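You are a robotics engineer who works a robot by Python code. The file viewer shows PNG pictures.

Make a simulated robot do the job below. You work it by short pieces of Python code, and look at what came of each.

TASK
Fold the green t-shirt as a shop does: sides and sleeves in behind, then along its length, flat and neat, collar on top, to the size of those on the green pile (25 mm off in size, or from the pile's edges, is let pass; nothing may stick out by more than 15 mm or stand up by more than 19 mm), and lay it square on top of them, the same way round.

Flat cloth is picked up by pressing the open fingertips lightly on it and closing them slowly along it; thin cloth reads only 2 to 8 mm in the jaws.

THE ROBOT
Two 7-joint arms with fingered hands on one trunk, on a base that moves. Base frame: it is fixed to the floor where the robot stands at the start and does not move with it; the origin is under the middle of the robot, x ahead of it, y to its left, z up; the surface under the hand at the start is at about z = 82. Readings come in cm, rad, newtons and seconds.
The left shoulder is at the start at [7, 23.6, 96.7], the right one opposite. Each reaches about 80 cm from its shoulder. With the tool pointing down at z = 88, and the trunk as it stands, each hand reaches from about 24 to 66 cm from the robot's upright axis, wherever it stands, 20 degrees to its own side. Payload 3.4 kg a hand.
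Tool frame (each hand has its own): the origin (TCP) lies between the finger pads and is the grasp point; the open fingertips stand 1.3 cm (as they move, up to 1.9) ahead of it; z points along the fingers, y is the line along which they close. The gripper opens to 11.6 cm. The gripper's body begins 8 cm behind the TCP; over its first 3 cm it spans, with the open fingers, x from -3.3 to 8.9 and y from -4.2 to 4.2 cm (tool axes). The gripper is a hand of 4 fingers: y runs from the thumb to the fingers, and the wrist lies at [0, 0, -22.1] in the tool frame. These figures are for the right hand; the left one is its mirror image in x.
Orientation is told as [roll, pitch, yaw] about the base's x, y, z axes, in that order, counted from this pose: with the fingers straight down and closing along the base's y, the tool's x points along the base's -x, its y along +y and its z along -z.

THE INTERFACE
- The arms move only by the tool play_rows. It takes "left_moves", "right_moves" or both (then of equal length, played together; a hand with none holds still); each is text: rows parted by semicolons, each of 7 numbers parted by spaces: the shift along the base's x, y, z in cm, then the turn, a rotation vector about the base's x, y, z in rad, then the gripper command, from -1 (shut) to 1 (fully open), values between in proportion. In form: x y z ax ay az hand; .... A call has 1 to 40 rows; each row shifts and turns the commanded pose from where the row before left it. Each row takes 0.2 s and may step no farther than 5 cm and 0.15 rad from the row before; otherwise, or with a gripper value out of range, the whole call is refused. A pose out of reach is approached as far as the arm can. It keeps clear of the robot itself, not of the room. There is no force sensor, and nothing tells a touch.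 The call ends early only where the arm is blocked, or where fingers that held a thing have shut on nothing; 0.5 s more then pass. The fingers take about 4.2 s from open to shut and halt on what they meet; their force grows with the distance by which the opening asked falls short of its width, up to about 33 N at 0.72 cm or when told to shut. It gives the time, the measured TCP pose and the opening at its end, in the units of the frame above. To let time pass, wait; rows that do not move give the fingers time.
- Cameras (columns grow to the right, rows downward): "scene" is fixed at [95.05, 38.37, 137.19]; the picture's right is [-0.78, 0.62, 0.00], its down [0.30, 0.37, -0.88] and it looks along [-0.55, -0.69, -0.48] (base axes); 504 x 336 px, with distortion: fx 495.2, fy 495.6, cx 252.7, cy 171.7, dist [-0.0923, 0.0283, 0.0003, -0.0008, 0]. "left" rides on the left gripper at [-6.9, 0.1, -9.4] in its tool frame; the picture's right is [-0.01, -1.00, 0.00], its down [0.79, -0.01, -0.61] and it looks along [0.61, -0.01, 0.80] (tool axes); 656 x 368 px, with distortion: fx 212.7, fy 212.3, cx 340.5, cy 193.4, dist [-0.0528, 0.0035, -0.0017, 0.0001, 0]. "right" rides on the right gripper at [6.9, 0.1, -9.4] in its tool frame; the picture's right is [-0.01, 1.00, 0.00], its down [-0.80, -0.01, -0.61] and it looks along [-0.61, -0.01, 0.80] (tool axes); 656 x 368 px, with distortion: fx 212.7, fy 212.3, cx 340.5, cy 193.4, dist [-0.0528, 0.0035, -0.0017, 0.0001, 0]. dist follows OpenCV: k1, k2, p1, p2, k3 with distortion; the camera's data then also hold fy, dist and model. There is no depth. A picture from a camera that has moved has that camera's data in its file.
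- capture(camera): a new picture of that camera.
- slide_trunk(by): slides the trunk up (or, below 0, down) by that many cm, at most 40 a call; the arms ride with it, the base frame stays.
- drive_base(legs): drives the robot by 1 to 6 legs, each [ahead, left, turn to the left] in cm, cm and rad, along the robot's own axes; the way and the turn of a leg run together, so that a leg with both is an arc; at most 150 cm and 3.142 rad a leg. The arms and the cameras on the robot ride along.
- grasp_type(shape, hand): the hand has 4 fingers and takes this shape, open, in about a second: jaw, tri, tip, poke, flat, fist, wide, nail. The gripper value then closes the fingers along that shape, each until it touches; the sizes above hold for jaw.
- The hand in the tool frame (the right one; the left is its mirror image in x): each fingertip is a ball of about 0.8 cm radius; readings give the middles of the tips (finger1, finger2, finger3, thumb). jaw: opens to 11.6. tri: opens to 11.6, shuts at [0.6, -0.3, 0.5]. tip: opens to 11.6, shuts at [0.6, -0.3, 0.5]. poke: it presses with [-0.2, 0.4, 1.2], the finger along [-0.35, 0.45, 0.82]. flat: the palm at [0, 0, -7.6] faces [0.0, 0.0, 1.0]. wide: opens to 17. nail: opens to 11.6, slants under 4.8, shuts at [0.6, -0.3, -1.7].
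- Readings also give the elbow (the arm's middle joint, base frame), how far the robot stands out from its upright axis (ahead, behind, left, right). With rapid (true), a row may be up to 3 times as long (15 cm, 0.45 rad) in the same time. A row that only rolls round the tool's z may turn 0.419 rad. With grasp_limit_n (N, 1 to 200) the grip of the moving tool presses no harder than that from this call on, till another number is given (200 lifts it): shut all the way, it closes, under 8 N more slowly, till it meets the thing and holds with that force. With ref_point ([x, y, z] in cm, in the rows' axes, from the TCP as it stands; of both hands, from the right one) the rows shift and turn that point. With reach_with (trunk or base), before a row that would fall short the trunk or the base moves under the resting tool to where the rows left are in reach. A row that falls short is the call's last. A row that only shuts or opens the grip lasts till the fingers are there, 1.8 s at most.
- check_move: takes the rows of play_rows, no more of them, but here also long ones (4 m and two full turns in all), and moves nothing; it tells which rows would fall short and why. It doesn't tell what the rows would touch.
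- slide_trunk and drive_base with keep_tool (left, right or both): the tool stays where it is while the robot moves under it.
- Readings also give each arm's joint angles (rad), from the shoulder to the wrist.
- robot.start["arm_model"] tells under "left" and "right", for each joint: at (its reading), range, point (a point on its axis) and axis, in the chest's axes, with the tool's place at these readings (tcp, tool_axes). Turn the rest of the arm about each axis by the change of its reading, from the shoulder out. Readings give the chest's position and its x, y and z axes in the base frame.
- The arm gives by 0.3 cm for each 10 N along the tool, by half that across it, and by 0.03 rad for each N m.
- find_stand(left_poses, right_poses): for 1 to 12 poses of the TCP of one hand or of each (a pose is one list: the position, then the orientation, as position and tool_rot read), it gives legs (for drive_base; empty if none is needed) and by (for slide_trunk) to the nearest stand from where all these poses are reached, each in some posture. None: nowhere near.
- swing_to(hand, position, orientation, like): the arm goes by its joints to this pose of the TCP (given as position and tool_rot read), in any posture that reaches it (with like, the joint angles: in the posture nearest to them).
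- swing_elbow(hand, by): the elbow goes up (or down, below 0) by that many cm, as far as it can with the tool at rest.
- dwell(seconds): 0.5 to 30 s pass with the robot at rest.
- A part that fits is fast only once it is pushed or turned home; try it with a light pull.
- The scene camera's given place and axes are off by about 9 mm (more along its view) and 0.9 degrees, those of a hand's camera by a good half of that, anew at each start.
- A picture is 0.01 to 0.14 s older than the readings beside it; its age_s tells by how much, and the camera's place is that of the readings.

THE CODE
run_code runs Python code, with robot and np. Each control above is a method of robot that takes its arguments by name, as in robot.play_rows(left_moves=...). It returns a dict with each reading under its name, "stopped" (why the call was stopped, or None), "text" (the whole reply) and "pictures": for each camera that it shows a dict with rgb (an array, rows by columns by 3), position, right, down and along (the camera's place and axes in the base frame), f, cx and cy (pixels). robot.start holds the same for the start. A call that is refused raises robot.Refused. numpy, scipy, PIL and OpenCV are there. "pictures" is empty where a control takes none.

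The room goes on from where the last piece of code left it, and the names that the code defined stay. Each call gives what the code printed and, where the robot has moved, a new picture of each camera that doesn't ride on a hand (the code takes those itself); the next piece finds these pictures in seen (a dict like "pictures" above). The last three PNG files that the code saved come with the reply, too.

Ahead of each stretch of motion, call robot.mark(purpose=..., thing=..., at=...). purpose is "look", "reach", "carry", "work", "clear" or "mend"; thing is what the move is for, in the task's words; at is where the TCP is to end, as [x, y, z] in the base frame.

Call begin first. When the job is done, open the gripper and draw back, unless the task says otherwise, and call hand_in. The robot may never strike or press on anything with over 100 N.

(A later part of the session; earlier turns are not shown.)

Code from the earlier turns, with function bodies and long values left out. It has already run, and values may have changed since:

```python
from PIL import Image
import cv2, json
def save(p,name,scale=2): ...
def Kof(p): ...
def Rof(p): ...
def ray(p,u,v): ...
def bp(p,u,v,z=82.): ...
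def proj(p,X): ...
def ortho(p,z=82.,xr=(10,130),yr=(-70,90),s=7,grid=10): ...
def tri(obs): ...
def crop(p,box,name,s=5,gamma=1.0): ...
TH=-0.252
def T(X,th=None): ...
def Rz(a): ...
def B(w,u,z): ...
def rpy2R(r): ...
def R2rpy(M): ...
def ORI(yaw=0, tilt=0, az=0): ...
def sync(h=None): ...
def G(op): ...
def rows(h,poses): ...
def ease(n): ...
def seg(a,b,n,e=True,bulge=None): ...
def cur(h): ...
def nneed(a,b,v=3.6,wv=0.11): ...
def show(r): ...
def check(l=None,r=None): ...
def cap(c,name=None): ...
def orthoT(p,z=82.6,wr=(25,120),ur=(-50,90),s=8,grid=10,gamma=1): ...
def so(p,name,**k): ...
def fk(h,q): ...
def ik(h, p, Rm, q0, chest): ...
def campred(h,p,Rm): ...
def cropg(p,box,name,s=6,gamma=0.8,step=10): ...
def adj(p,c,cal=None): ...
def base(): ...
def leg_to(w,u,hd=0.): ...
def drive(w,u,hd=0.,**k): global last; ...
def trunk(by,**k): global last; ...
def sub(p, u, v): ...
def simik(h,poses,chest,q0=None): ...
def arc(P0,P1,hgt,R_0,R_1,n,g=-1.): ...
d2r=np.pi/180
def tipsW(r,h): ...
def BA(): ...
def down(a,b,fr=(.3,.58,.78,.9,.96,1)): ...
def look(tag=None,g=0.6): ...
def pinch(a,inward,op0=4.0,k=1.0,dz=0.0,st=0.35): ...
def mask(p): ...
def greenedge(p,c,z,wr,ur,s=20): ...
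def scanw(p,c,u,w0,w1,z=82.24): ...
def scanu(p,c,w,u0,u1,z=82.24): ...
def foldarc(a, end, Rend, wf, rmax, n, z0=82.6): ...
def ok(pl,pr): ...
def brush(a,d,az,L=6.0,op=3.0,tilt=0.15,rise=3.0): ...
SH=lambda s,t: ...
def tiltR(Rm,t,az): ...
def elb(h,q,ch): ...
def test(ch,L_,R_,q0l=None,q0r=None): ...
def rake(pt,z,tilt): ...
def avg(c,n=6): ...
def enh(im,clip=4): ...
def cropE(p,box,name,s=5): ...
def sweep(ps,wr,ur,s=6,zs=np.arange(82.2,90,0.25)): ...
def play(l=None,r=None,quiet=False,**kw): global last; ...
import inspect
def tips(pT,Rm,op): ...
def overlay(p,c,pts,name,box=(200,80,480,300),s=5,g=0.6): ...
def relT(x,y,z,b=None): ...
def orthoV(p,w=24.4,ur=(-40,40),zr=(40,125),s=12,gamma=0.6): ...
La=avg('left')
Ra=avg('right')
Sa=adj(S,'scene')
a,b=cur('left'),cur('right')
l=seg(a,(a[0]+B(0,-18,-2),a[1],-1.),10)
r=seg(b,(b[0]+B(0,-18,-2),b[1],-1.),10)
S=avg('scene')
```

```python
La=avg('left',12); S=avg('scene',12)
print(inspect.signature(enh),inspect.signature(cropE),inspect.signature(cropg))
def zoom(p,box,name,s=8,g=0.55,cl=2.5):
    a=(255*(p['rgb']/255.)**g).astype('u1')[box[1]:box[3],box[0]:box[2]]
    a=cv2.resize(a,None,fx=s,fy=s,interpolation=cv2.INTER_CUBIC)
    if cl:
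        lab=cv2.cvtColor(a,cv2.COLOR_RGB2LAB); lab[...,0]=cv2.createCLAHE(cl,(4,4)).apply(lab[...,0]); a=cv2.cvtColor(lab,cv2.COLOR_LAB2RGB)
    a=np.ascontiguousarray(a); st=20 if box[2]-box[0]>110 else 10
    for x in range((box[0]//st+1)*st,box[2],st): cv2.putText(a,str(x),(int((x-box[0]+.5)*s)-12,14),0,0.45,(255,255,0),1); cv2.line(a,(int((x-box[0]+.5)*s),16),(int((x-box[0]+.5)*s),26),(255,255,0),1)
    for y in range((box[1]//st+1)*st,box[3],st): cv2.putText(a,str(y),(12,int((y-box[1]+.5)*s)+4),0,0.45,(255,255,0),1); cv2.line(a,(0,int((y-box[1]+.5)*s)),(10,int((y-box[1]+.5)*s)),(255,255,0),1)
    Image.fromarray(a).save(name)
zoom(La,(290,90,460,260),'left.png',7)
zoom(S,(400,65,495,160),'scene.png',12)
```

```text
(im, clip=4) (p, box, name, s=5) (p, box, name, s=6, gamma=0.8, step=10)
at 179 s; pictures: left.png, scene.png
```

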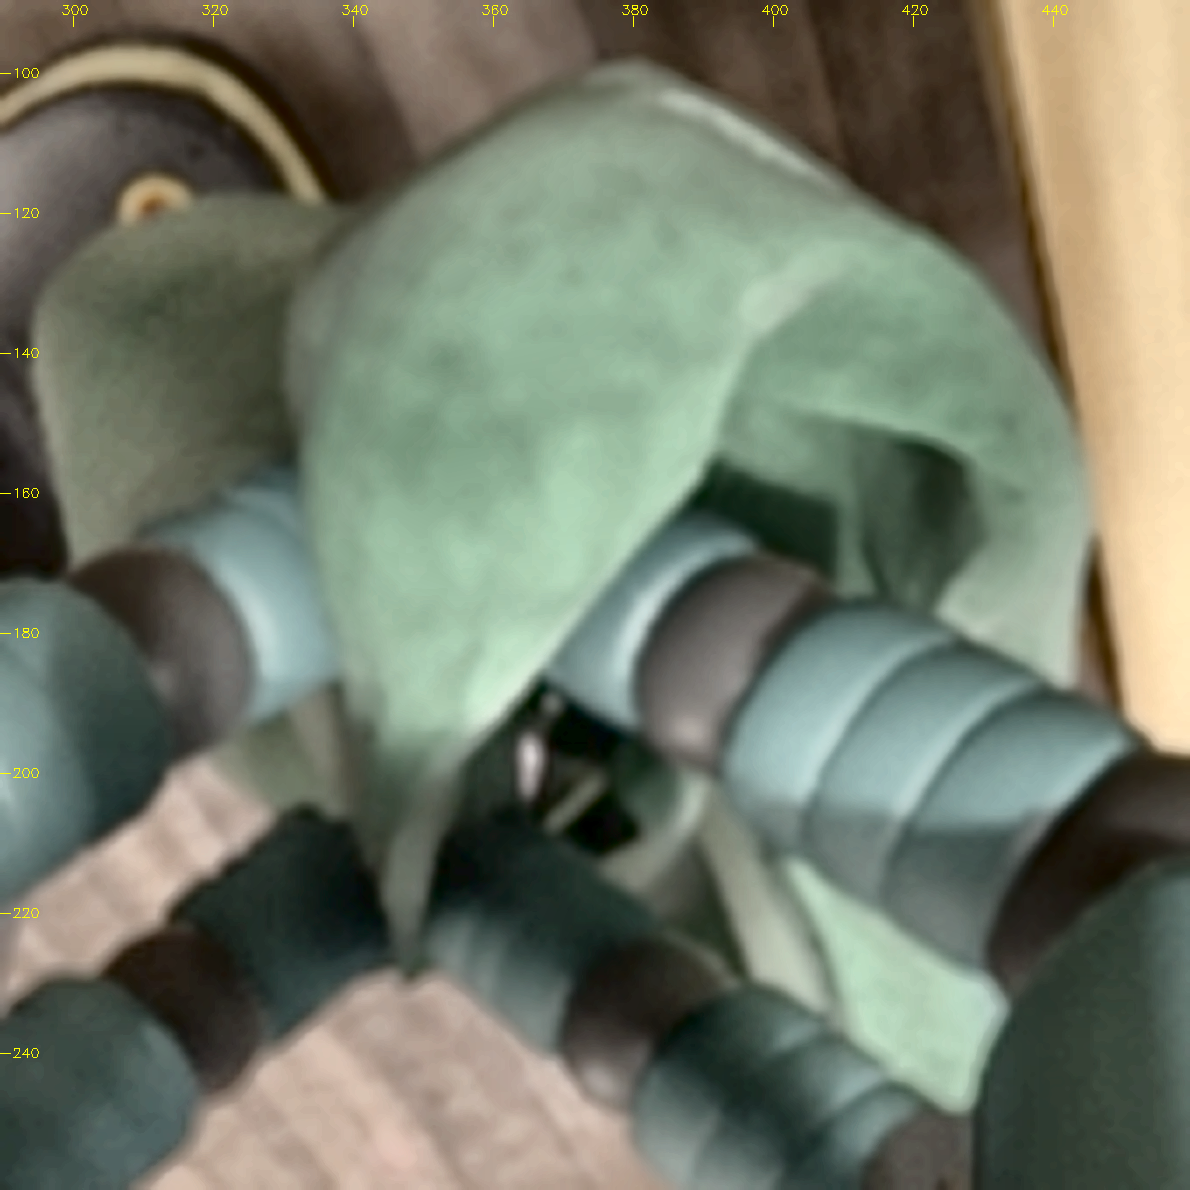

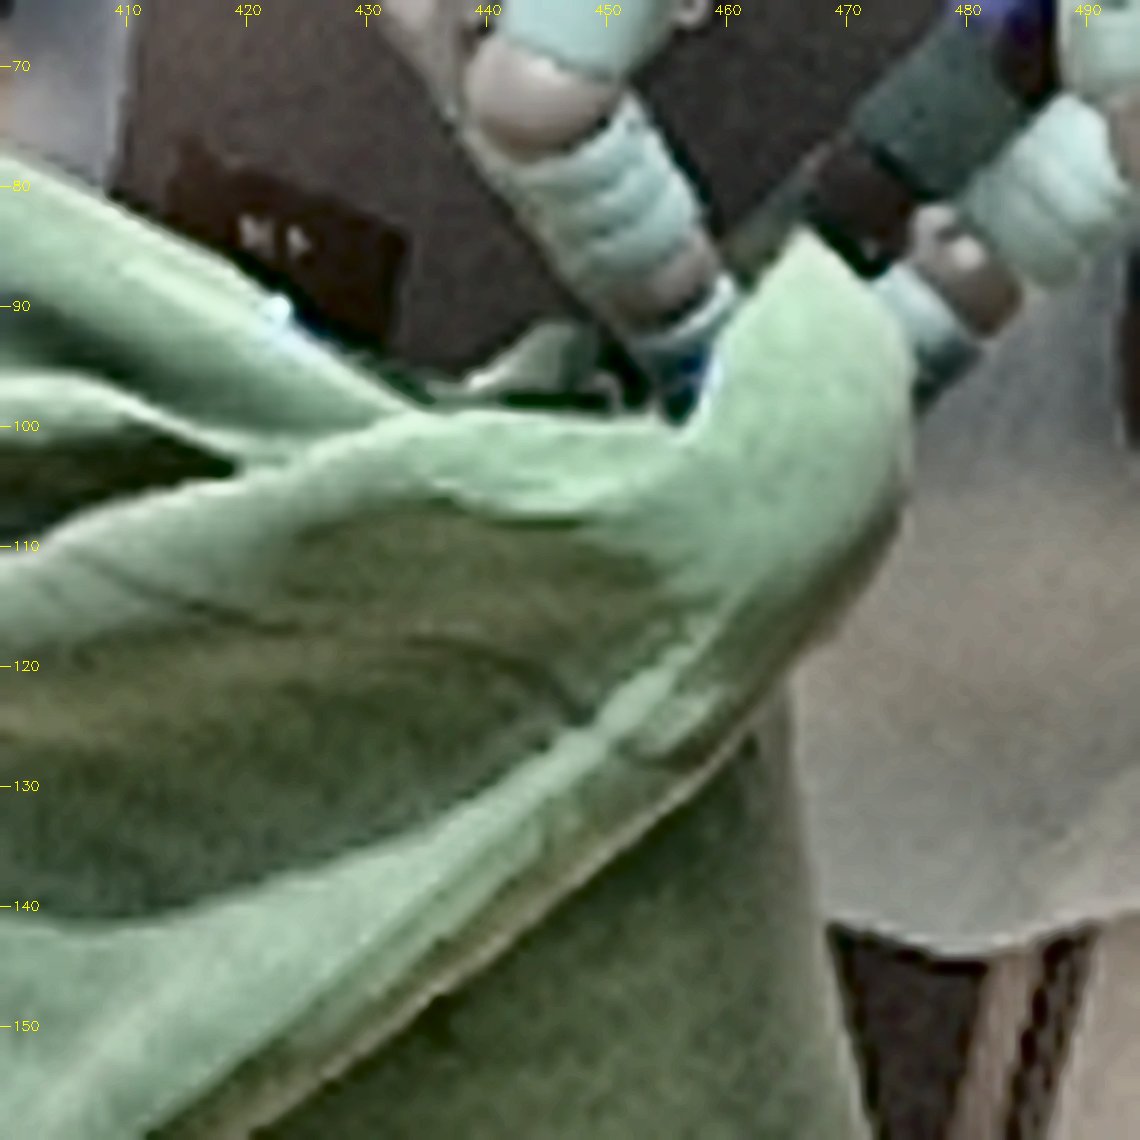

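```python
robot.mark(purpose='mend',thing='green t-shirt',at=list(B(26.3,-49,112)))
b=cur('right'); d=b[0]-cur('left')[0]; d/=np.linalg.norm(d)
r=seg(b,(b[0]+3*d,b[1],-1.),6); ok(None,r); play(None,r)
La2=avg('left',8); S2=avg('scene',8)
zoom(La2,(290,90,460,260),'left.png',6)
crop(S2,(230,0,504,270),'scene.png',5,0.6)
```

```text
t 180.3 stopped None base [-19.15, -17.65, -0.175] chest z 105.57
  left T [ 22.18   7.74 111.91] cmd [ 22.19   7.76 111.92] rot [0.0, 0.003, 0.866] open 1.28 q [2.525, 0.967, -1.841, 1.705, -0.949, 2.011, 0.278] elb [  0.  24. 120.]
  right T [ 26.31 -48.73 111.93] cmd [ 26.32 -48.94 111.89] rot [0.004, -0.002, 0.867] open 1.45 q [2.634, 1.011, -1.977, 1.693, -0.956, 2.012, 1.234] elb [  5. -66. 120.]
at 181 s; pictures: scene, left.png, scene.png
```

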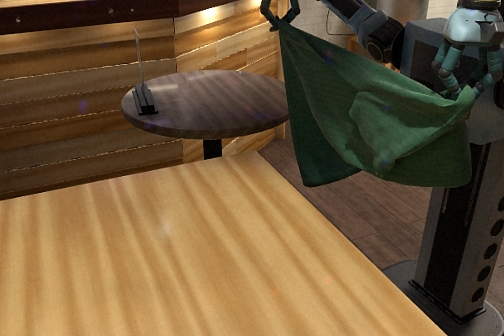

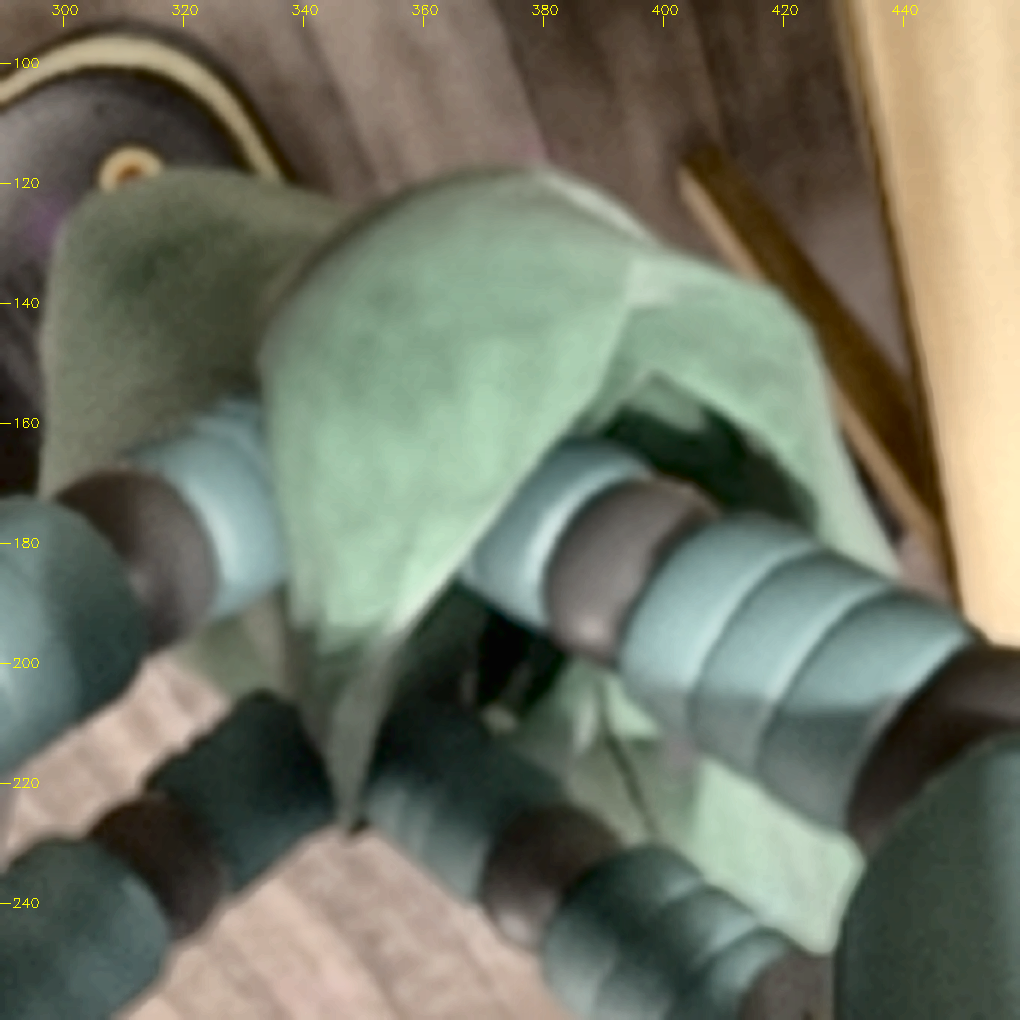

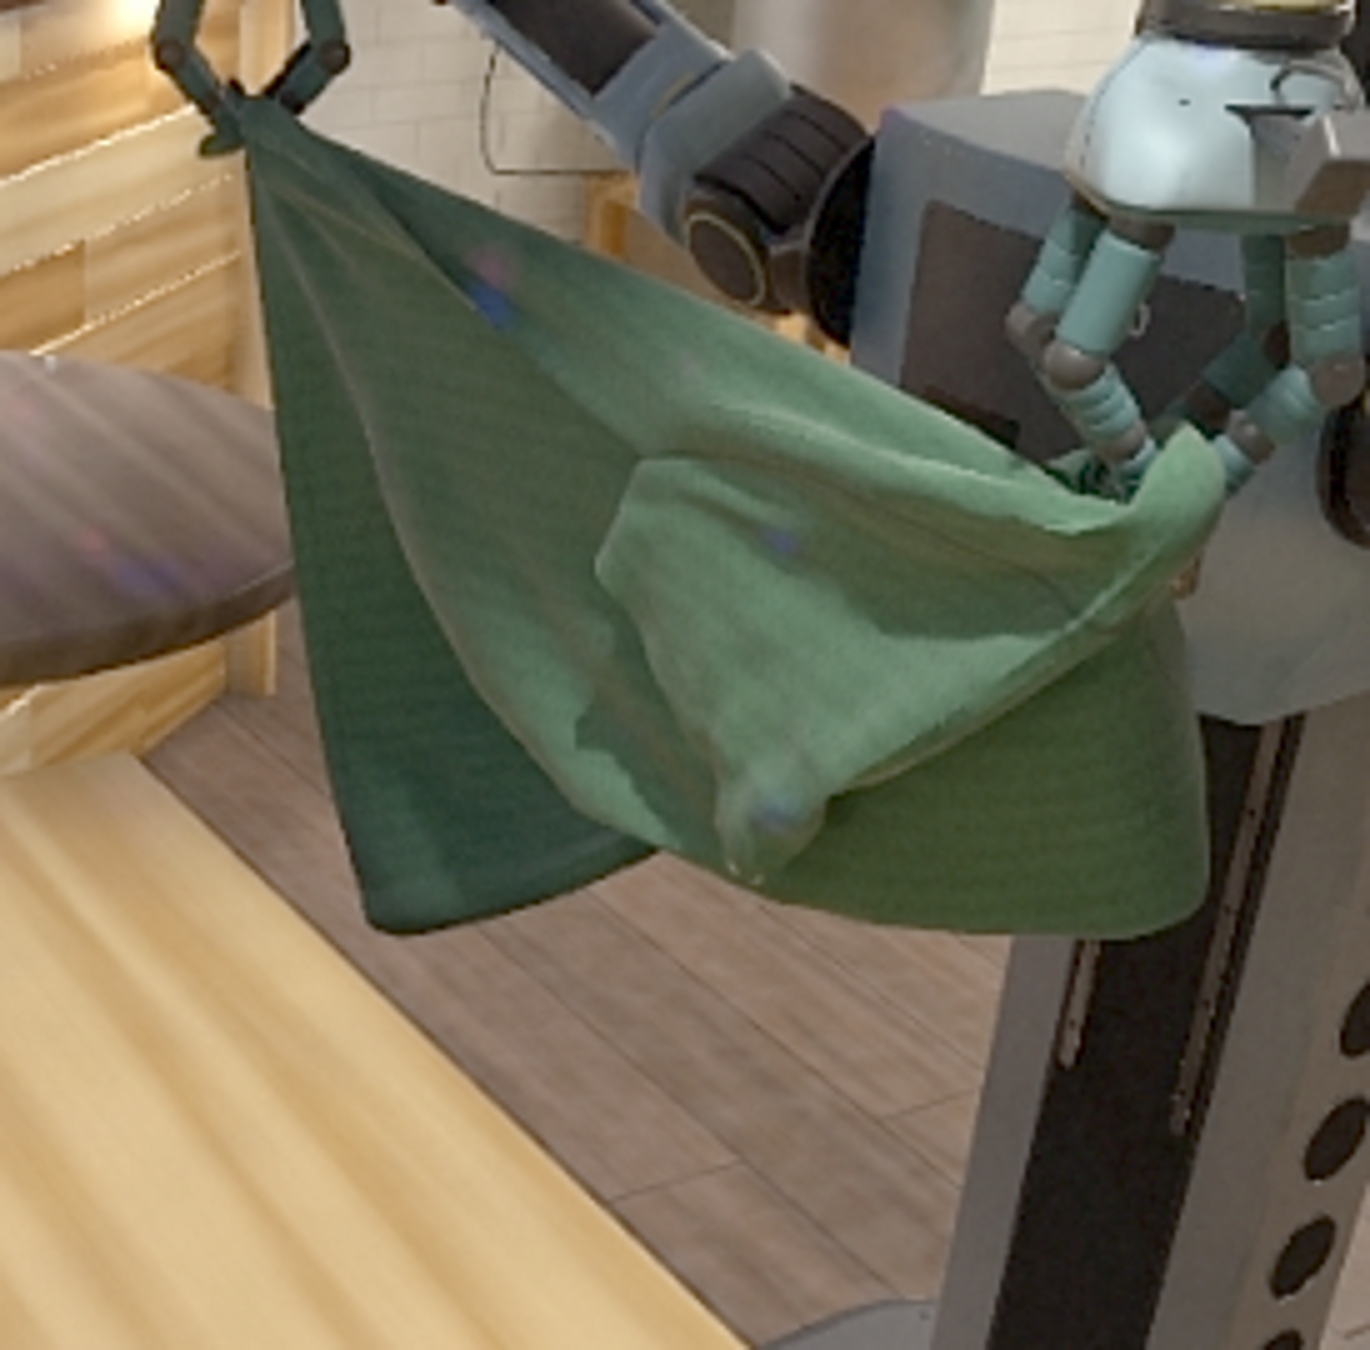

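```python
a=cur('left'); robot.mark(purpose='mend',thing='green t-shirt',at=list(a[0]))
l=seg(a,(a[0],ORI(base()[2]-55*d2r),-1.),22); ok(l,None); play(l,None)
La3=avg('left',8); S3=avg('scene',8)
zoom(La3,(200,0,480,280),'left.png',4)
crop(S3,(230,0,504,270),'scene.png',5,0.6)
```

```text
t 185.7 stopped None base [-19.15, -17.65, -0.175] chest z 105.65
  left T [ 22.23   7.87 111.9 ] cmd [ 22.19   7.76 111.92] rot [-0.002, 0.005, -1.135] open 1.31 q [2.508, 0.969, -1.824, 1.703, -0.96, 2.021, -1.721] elb [  1.  24. 120.]
  right T [ 26.34 -48.83 111.92] cmd [ 26.32 -48.94 111.89] rot [0.002, 0.0, 0.867] open 1.45 q [2.634, 1.014, -1.979, 1.695, -0.96, 2.012, 1.232] elb [  5. -66. 120.]
at 187 s; pictures: scene, left.png, scene.png
```

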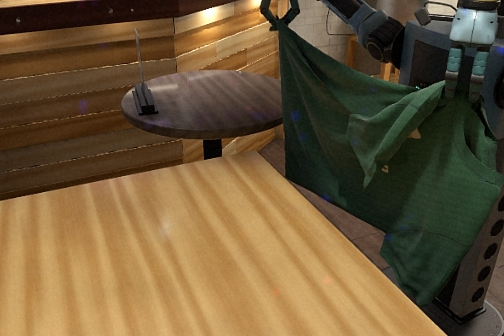

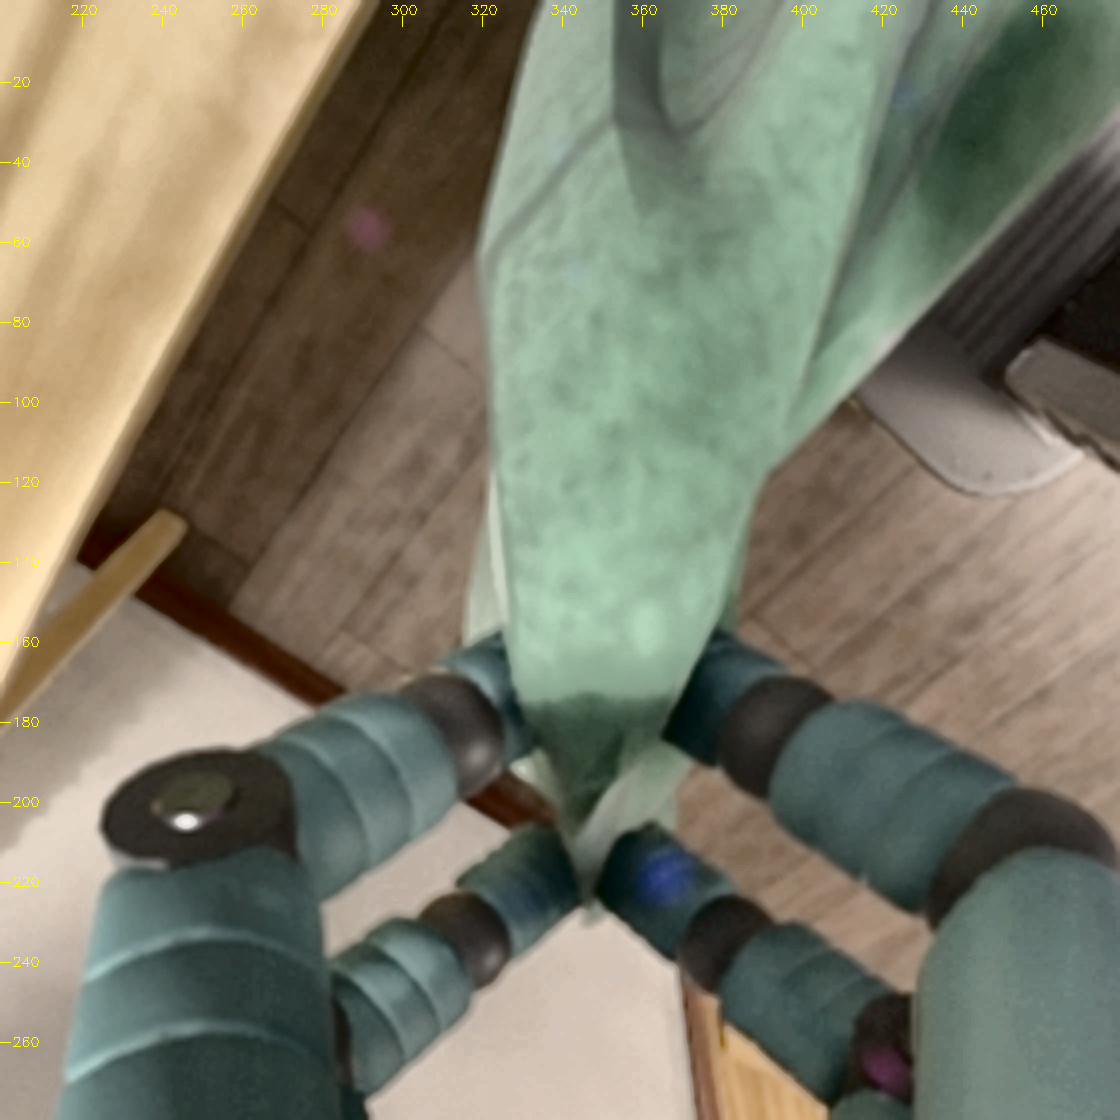

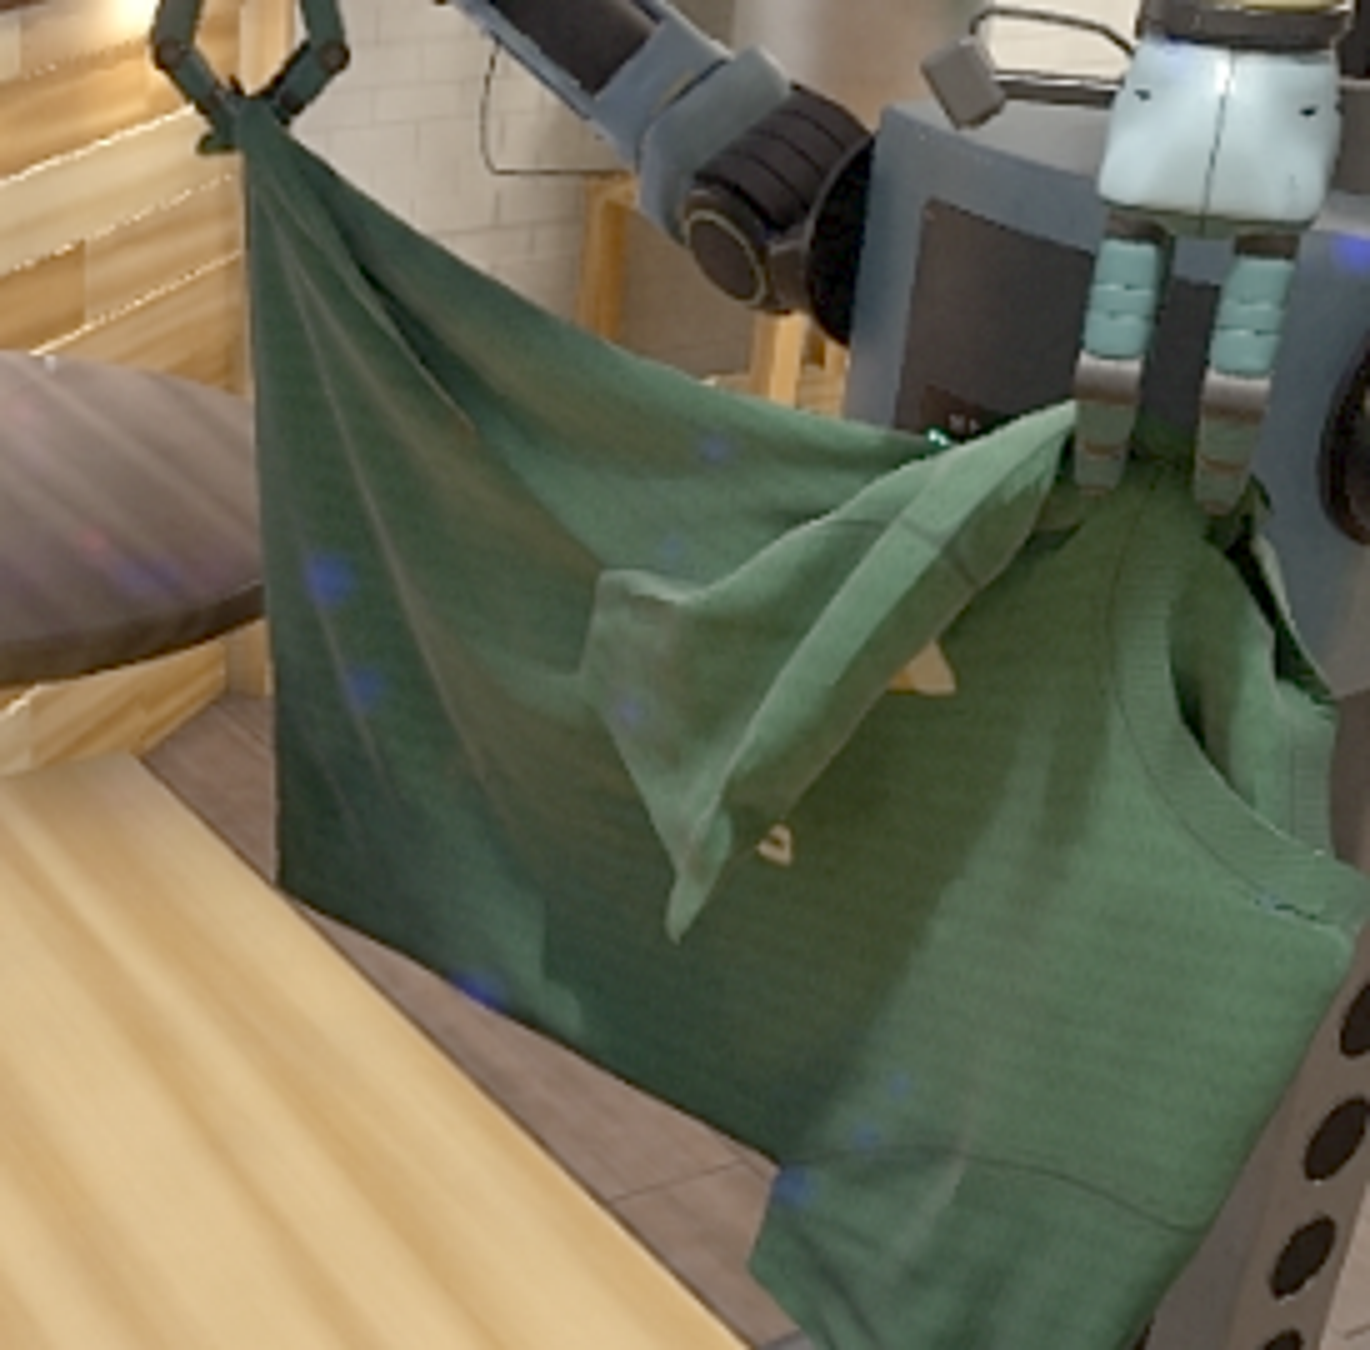

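```python
S3=avg('scene',12)
Image.fromarray(orthoV(adj(S3,'scene'),w=23,ur=(-58,28),zr=(50,125),s=14)).save('o.png')
zoom(S3,(394,60,504,210),'scene.png',8)
La3=avg('left',8); crop(La3,(0,0,656,368),'left.png',2,0.6)
```

```text
at 187 s; pictures: o.png, scene.png, left.png
```

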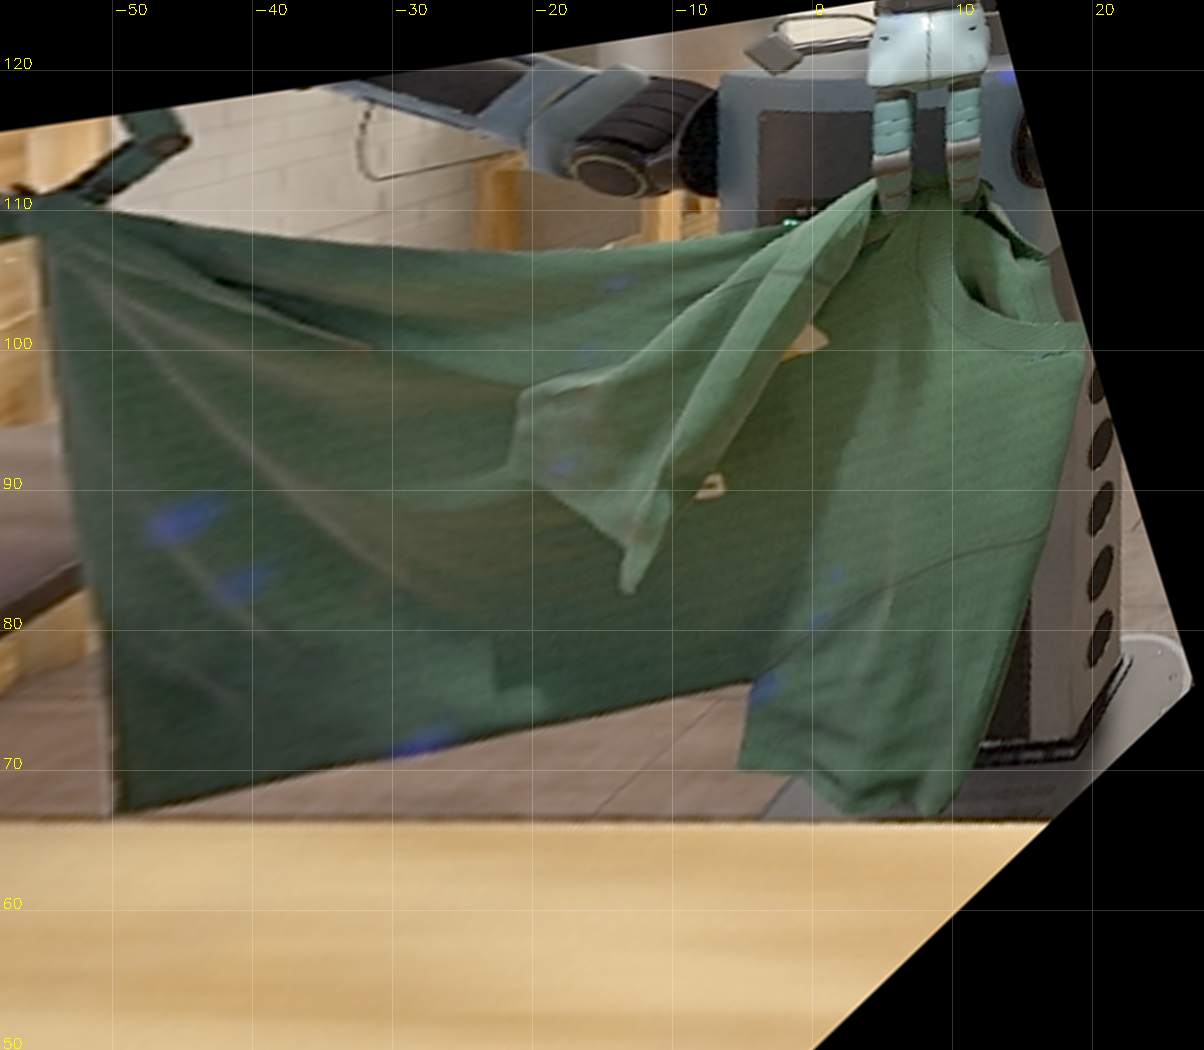

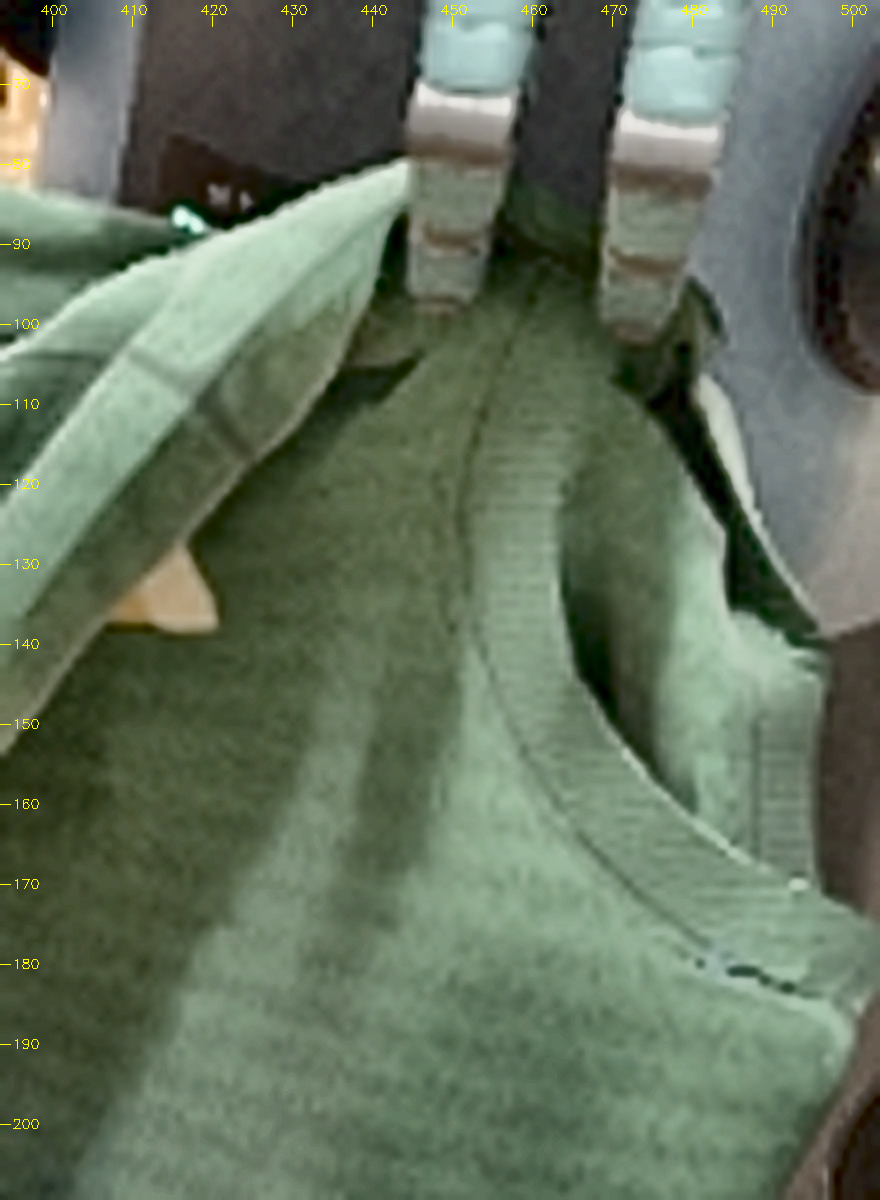

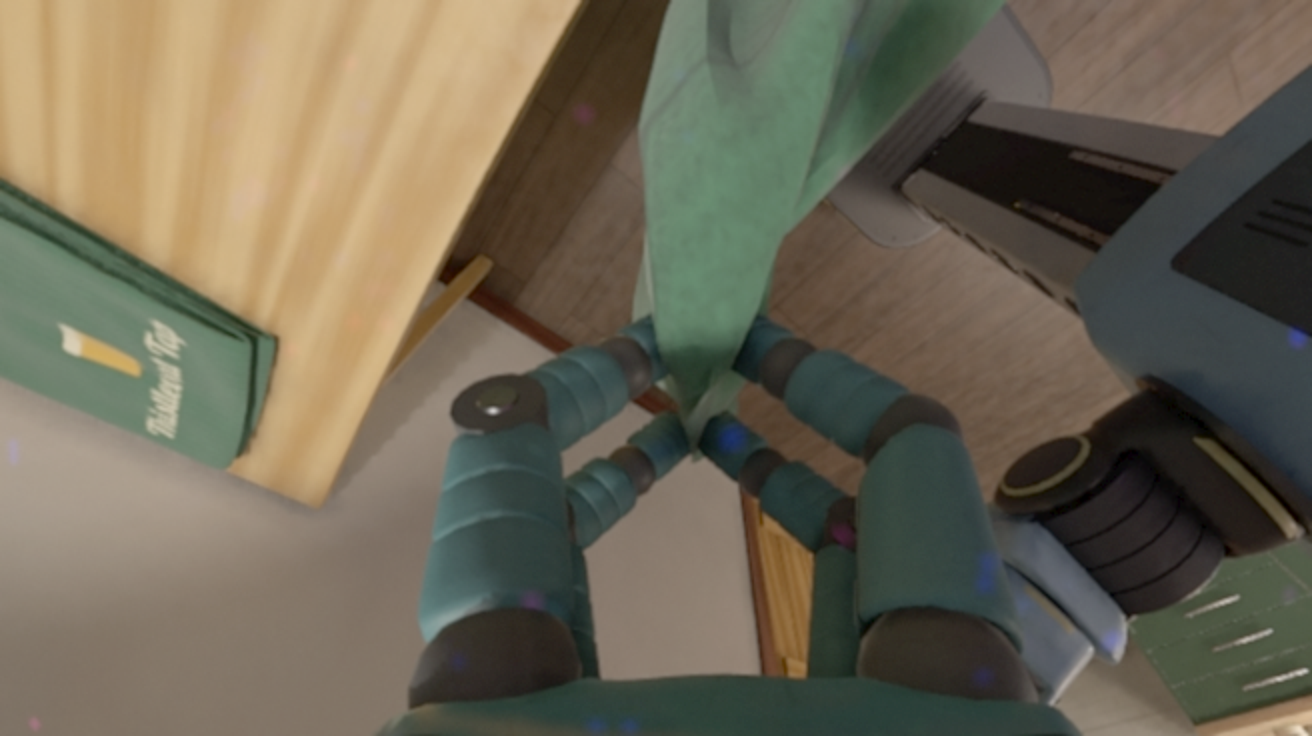

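```python
import linecache
ks=[k for k in linecache.cache if k.startswith('code')]
ks.sort(key=lambda k:int(k[4:]))
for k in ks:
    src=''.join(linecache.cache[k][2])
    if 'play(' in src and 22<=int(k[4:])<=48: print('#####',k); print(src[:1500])
```

```text
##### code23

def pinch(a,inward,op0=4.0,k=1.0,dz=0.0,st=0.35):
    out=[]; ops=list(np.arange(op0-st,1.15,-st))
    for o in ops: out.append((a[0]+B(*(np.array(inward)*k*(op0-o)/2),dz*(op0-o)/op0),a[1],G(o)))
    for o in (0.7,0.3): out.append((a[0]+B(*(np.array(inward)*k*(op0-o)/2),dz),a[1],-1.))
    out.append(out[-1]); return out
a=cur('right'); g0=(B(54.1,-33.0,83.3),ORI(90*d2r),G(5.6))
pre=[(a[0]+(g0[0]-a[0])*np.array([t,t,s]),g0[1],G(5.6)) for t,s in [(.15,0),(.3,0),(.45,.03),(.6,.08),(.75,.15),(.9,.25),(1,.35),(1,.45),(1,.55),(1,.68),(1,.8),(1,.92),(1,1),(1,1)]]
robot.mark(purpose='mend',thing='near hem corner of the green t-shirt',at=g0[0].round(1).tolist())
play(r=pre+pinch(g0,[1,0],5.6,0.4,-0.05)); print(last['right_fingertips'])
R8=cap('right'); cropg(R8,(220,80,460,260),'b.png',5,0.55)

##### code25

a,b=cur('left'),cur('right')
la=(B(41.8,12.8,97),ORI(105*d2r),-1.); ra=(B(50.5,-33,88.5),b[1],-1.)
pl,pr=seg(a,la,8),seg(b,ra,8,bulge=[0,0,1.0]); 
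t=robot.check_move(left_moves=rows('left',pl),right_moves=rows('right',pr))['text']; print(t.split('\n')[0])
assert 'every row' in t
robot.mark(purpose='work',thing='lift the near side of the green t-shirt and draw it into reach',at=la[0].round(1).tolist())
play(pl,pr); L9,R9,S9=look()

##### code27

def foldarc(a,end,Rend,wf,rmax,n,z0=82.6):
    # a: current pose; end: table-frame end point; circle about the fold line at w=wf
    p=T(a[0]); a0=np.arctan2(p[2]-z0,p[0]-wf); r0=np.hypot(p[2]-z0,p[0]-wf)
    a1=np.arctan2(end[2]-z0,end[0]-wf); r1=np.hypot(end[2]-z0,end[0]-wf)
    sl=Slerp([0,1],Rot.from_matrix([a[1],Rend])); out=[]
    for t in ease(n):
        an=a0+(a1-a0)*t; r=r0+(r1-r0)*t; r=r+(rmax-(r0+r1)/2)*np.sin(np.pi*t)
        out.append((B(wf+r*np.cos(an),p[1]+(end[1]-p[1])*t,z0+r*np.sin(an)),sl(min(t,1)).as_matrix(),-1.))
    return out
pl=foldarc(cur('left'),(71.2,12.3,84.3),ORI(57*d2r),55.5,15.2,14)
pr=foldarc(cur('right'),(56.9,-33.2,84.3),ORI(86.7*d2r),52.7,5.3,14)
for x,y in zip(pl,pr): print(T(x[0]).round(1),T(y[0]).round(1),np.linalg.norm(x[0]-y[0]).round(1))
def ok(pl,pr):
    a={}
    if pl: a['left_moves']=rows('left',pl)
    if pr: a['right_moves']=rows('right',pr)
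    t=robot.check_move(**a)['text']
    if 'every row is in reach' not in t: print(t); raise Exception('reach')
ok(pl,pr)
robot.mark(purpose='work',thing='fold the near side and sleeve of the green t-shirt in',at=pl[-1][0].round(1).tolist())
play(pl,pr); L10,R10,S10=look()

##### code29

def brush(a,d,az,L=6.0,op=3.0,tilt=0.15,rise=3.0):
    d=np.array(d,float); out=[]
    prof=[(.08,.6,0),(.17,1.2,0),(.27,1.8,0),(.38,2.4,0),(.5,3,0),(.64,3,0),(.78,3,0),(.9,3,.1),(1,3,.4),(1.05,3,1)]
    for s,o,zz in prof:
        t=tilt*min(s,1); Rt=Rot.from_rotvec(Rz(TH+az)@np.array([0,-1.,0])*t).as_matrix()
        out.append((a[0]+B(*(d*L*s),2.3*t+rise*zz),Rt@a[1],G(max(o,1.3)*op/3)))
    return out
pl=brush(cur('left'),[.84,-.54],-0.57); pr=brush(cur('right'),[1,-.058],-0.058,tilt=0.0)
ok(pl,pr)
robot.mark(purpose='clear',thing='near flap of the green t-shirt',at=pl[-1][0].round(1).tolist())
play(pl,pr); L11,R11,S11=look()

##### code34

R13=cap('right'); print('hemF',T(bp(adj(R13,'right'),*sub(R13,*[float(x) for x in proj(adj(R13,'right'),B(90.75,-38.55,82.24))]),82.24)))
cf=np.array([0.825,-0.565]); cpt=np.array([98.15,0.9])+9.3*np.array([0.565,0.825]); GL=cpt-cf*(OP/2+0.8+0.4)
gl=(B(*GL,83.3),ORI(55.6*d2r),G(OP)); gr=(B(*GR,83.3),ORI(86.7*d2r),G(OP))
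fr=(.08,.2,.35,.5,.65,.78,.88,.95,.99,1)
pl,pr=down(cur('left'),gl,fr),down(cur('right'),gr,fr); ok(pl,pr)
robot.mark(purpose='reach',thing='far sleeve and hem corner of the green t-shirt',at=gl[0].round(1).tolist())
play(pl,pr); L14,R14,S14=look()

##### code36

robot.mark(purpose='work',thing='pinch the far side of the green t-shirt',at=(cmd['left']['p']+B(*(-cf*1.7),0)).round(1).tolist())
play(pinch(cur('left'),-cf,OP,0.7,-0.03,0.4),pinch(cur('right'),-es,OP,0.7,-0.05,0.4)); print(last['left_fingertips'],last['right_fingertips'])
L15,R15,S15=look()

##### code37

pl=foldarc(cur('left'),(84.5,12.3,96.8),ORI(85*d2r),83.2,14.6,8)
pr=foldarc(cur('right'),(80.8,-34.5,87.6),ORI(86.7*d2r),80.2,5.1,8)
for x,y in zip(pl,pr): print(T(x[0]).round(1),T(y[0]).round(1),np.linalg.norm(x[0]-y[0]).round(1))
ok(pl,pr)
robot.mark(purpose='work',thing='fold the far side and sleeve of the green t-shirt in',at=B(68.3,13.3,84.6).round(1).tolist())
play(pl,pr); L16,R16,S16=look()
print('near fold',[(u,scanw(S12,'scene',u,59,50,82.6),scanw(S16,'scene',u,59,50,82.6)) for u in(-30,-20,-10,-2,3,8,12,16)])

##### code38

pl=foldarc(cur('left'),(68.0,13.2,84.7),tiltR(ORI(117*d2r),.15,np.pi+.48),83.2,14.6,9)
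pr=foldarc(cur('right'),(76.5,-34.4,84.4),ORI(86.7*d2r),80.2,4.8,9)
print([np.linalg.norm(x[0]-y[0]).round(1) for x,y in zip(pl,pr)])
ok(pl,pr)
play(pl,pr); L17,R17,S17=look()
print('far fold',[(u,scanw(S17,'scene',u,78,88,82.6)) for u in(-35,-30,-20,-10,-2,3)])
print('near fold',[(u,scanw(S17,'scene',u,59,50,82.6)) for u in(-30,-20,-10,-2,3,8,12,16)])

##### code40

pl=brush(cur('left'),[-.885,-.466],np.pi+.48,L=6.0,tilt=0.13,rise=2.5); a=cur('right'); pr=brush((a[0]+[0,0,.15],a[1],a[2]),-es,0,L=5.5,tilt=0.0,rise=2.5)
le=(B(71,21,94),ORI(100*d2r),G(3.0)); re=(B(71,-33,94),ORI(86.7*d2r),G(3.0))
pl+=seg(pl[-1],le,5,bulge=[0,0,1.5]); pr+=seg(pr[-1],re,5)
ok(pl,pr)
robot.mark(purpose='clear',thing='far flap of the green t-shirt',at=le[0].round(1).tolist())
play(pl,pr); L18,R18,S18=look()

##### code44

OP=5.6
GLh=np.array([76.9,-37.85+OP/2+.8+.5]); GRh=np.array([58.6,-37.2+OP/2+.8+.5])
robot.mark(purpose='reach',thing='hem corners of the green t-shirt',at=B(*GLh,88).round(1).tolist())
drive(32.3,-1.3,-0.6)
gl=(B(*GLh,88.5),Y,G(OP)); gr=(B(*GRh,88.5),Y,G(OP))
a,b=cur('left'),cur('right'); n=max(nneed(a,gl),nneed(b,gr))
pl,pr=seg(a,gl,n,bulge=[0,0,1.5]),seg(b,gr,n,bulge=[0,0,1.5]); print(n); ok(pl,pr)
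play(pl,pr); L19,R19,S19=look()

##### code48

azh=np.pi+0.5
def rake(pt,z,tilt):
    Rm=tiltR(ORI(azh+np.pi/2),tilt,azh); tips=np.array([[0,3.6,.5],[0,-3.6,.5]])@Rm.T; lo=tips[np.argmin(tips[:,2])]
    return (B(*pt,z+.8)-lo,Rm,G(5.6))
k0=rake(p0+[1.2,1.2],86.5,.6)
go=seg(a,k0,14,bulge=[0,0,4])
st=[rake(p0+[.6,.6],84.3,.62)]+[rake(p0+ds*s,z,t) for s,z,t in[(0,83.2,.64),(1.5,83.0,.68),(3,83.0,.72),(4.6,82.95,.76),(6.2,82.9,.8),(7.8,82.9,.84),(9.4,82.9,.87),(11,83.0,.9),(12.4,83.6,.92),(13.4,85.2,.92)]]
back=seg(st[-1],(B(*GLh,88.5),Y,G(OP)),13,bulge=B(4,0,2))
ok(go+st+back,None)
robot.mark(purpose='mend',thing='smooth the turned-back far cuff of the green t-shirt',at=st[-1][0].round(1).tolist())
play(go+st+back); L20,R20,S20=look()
at 187 s; pictures: none, as the robot has not moved
```

```python
hd=base()[2]
robot.mark(purpose='mend',thing='lay the green t-shirt out again',at=list(B(83,30,85)))
bL=(B(*relT(36,30,92)),ORI(hd-55*d2r),-1.); bR=(B(*relT(47,-27.7,91)),ORI(hd+70*d2r),-1.)
l=seg(cur('left'),bL,12); r=seg(cur('right'),bR,12)
print([np.linalg.norm(x[0]-y[0]).round(1) for x,y in zip(l,r)])
ok(l,r); play(l,r)
S=avg('scene'); Image.fromarray(orthoV(adj(S,'scene'),w=25,ur=(-58,28),zr=(50,125),s=12)).save('o.png')
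```

```text
[np.float64(56.9), np.float64(57.0), np.float64(57.0), np.float64(57.2), np.float64(57.3), np.float64(57.5), np.float64(57.7), np.float64(58.0), np.float64(58.2), np.float64(58.4), np.float64(58.6), np.float64(58.7)]
t 190.1 stopped None base [-19.15, -17.65, -0.175] chest z 105.66
  left T [19.4  10.88 91.95] cmd [19.44 10.81 92.  ] rot [-0.002, 0.005, -1.135] open 1.31 q [2.262, 1.405, -1.993, 2.234, -1.325, 1.714, -1.707] elb [ -5.  29. 109.]
  right T [ 34.85 -45.81  91.07] cmd [ 34.85 -45.87  91.  ] rot [-0.004, 0.004, 1.045] open 1.45 q [2.224, 0.974, -2.147, 1.792, -1.239, 1.485, 1.049] elb [ 11. -65. 115.]
at 192 s; pictures: scene, o.png
```

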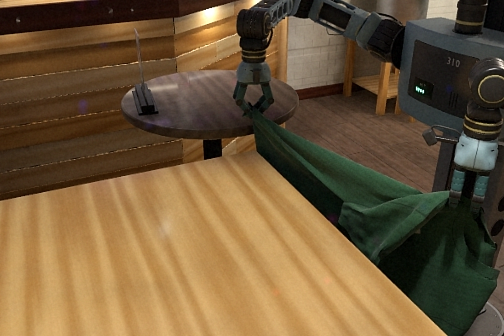

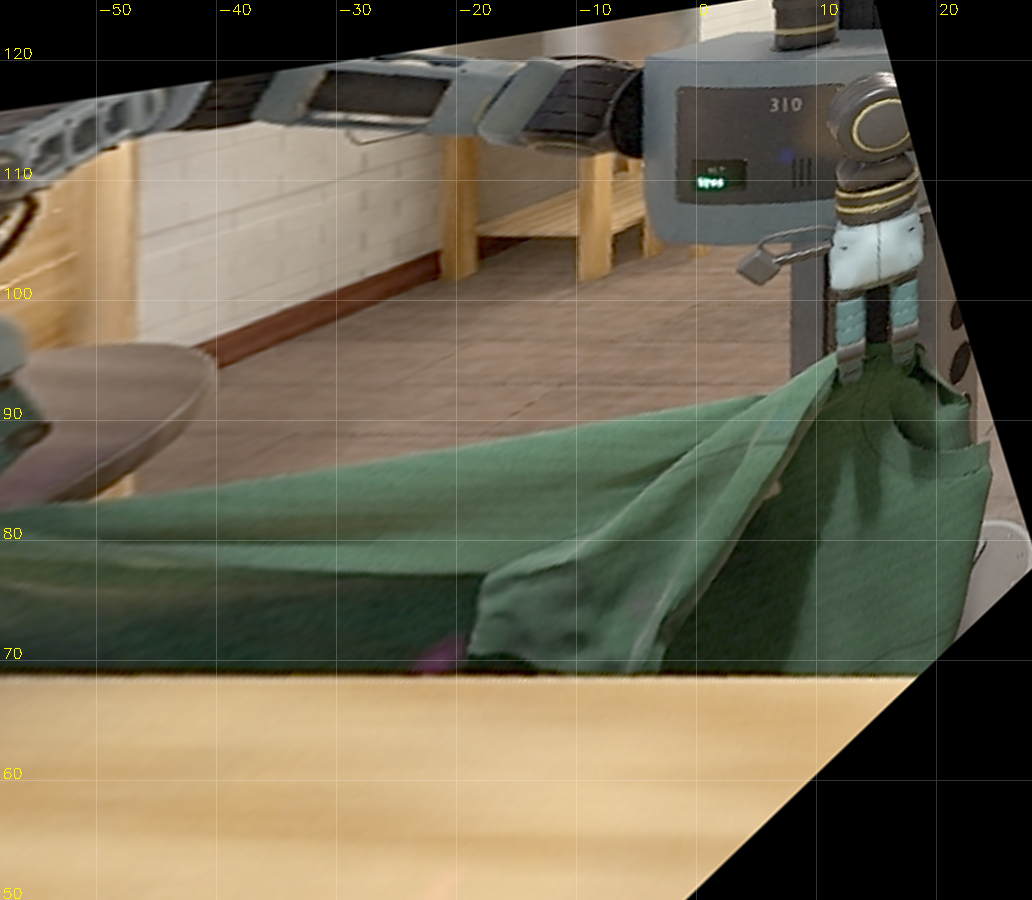

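```python
last=robot.drive_base(legs=[leg_to(-14.5,0,0.),[48,0,0]]); sync(); show(last); print(np.round(base(),3))
L,R,S=look()
```

```text
t 198.3 stopped None base [32.34, -9.05, -0.263] chest z 105.66
  left T [69.5  29.33 91.95] cmd [69.5  29.33 91.95] rot [-0.003, 0.0, -1.215] open 1.31 q [2.264, 1.415, -1.99, 2.239, -1.325, 1.714, -1.707] elb [ 47.  50. 109.]
  right T [ 80.28 -28.44  91.07] cmd [ 80.28 -28.44  91.07] rot [0.0, 0.0, 0.963] open 1.45 q [2.227, 0.981, -2.145, 1.798, -1.236, 1.487, 1.049] elb [ 55. -46. 115.]
[33.575 -0.7   -0.011]
at 200 s; pictures: scene, left.png, right.png, scene.png
```

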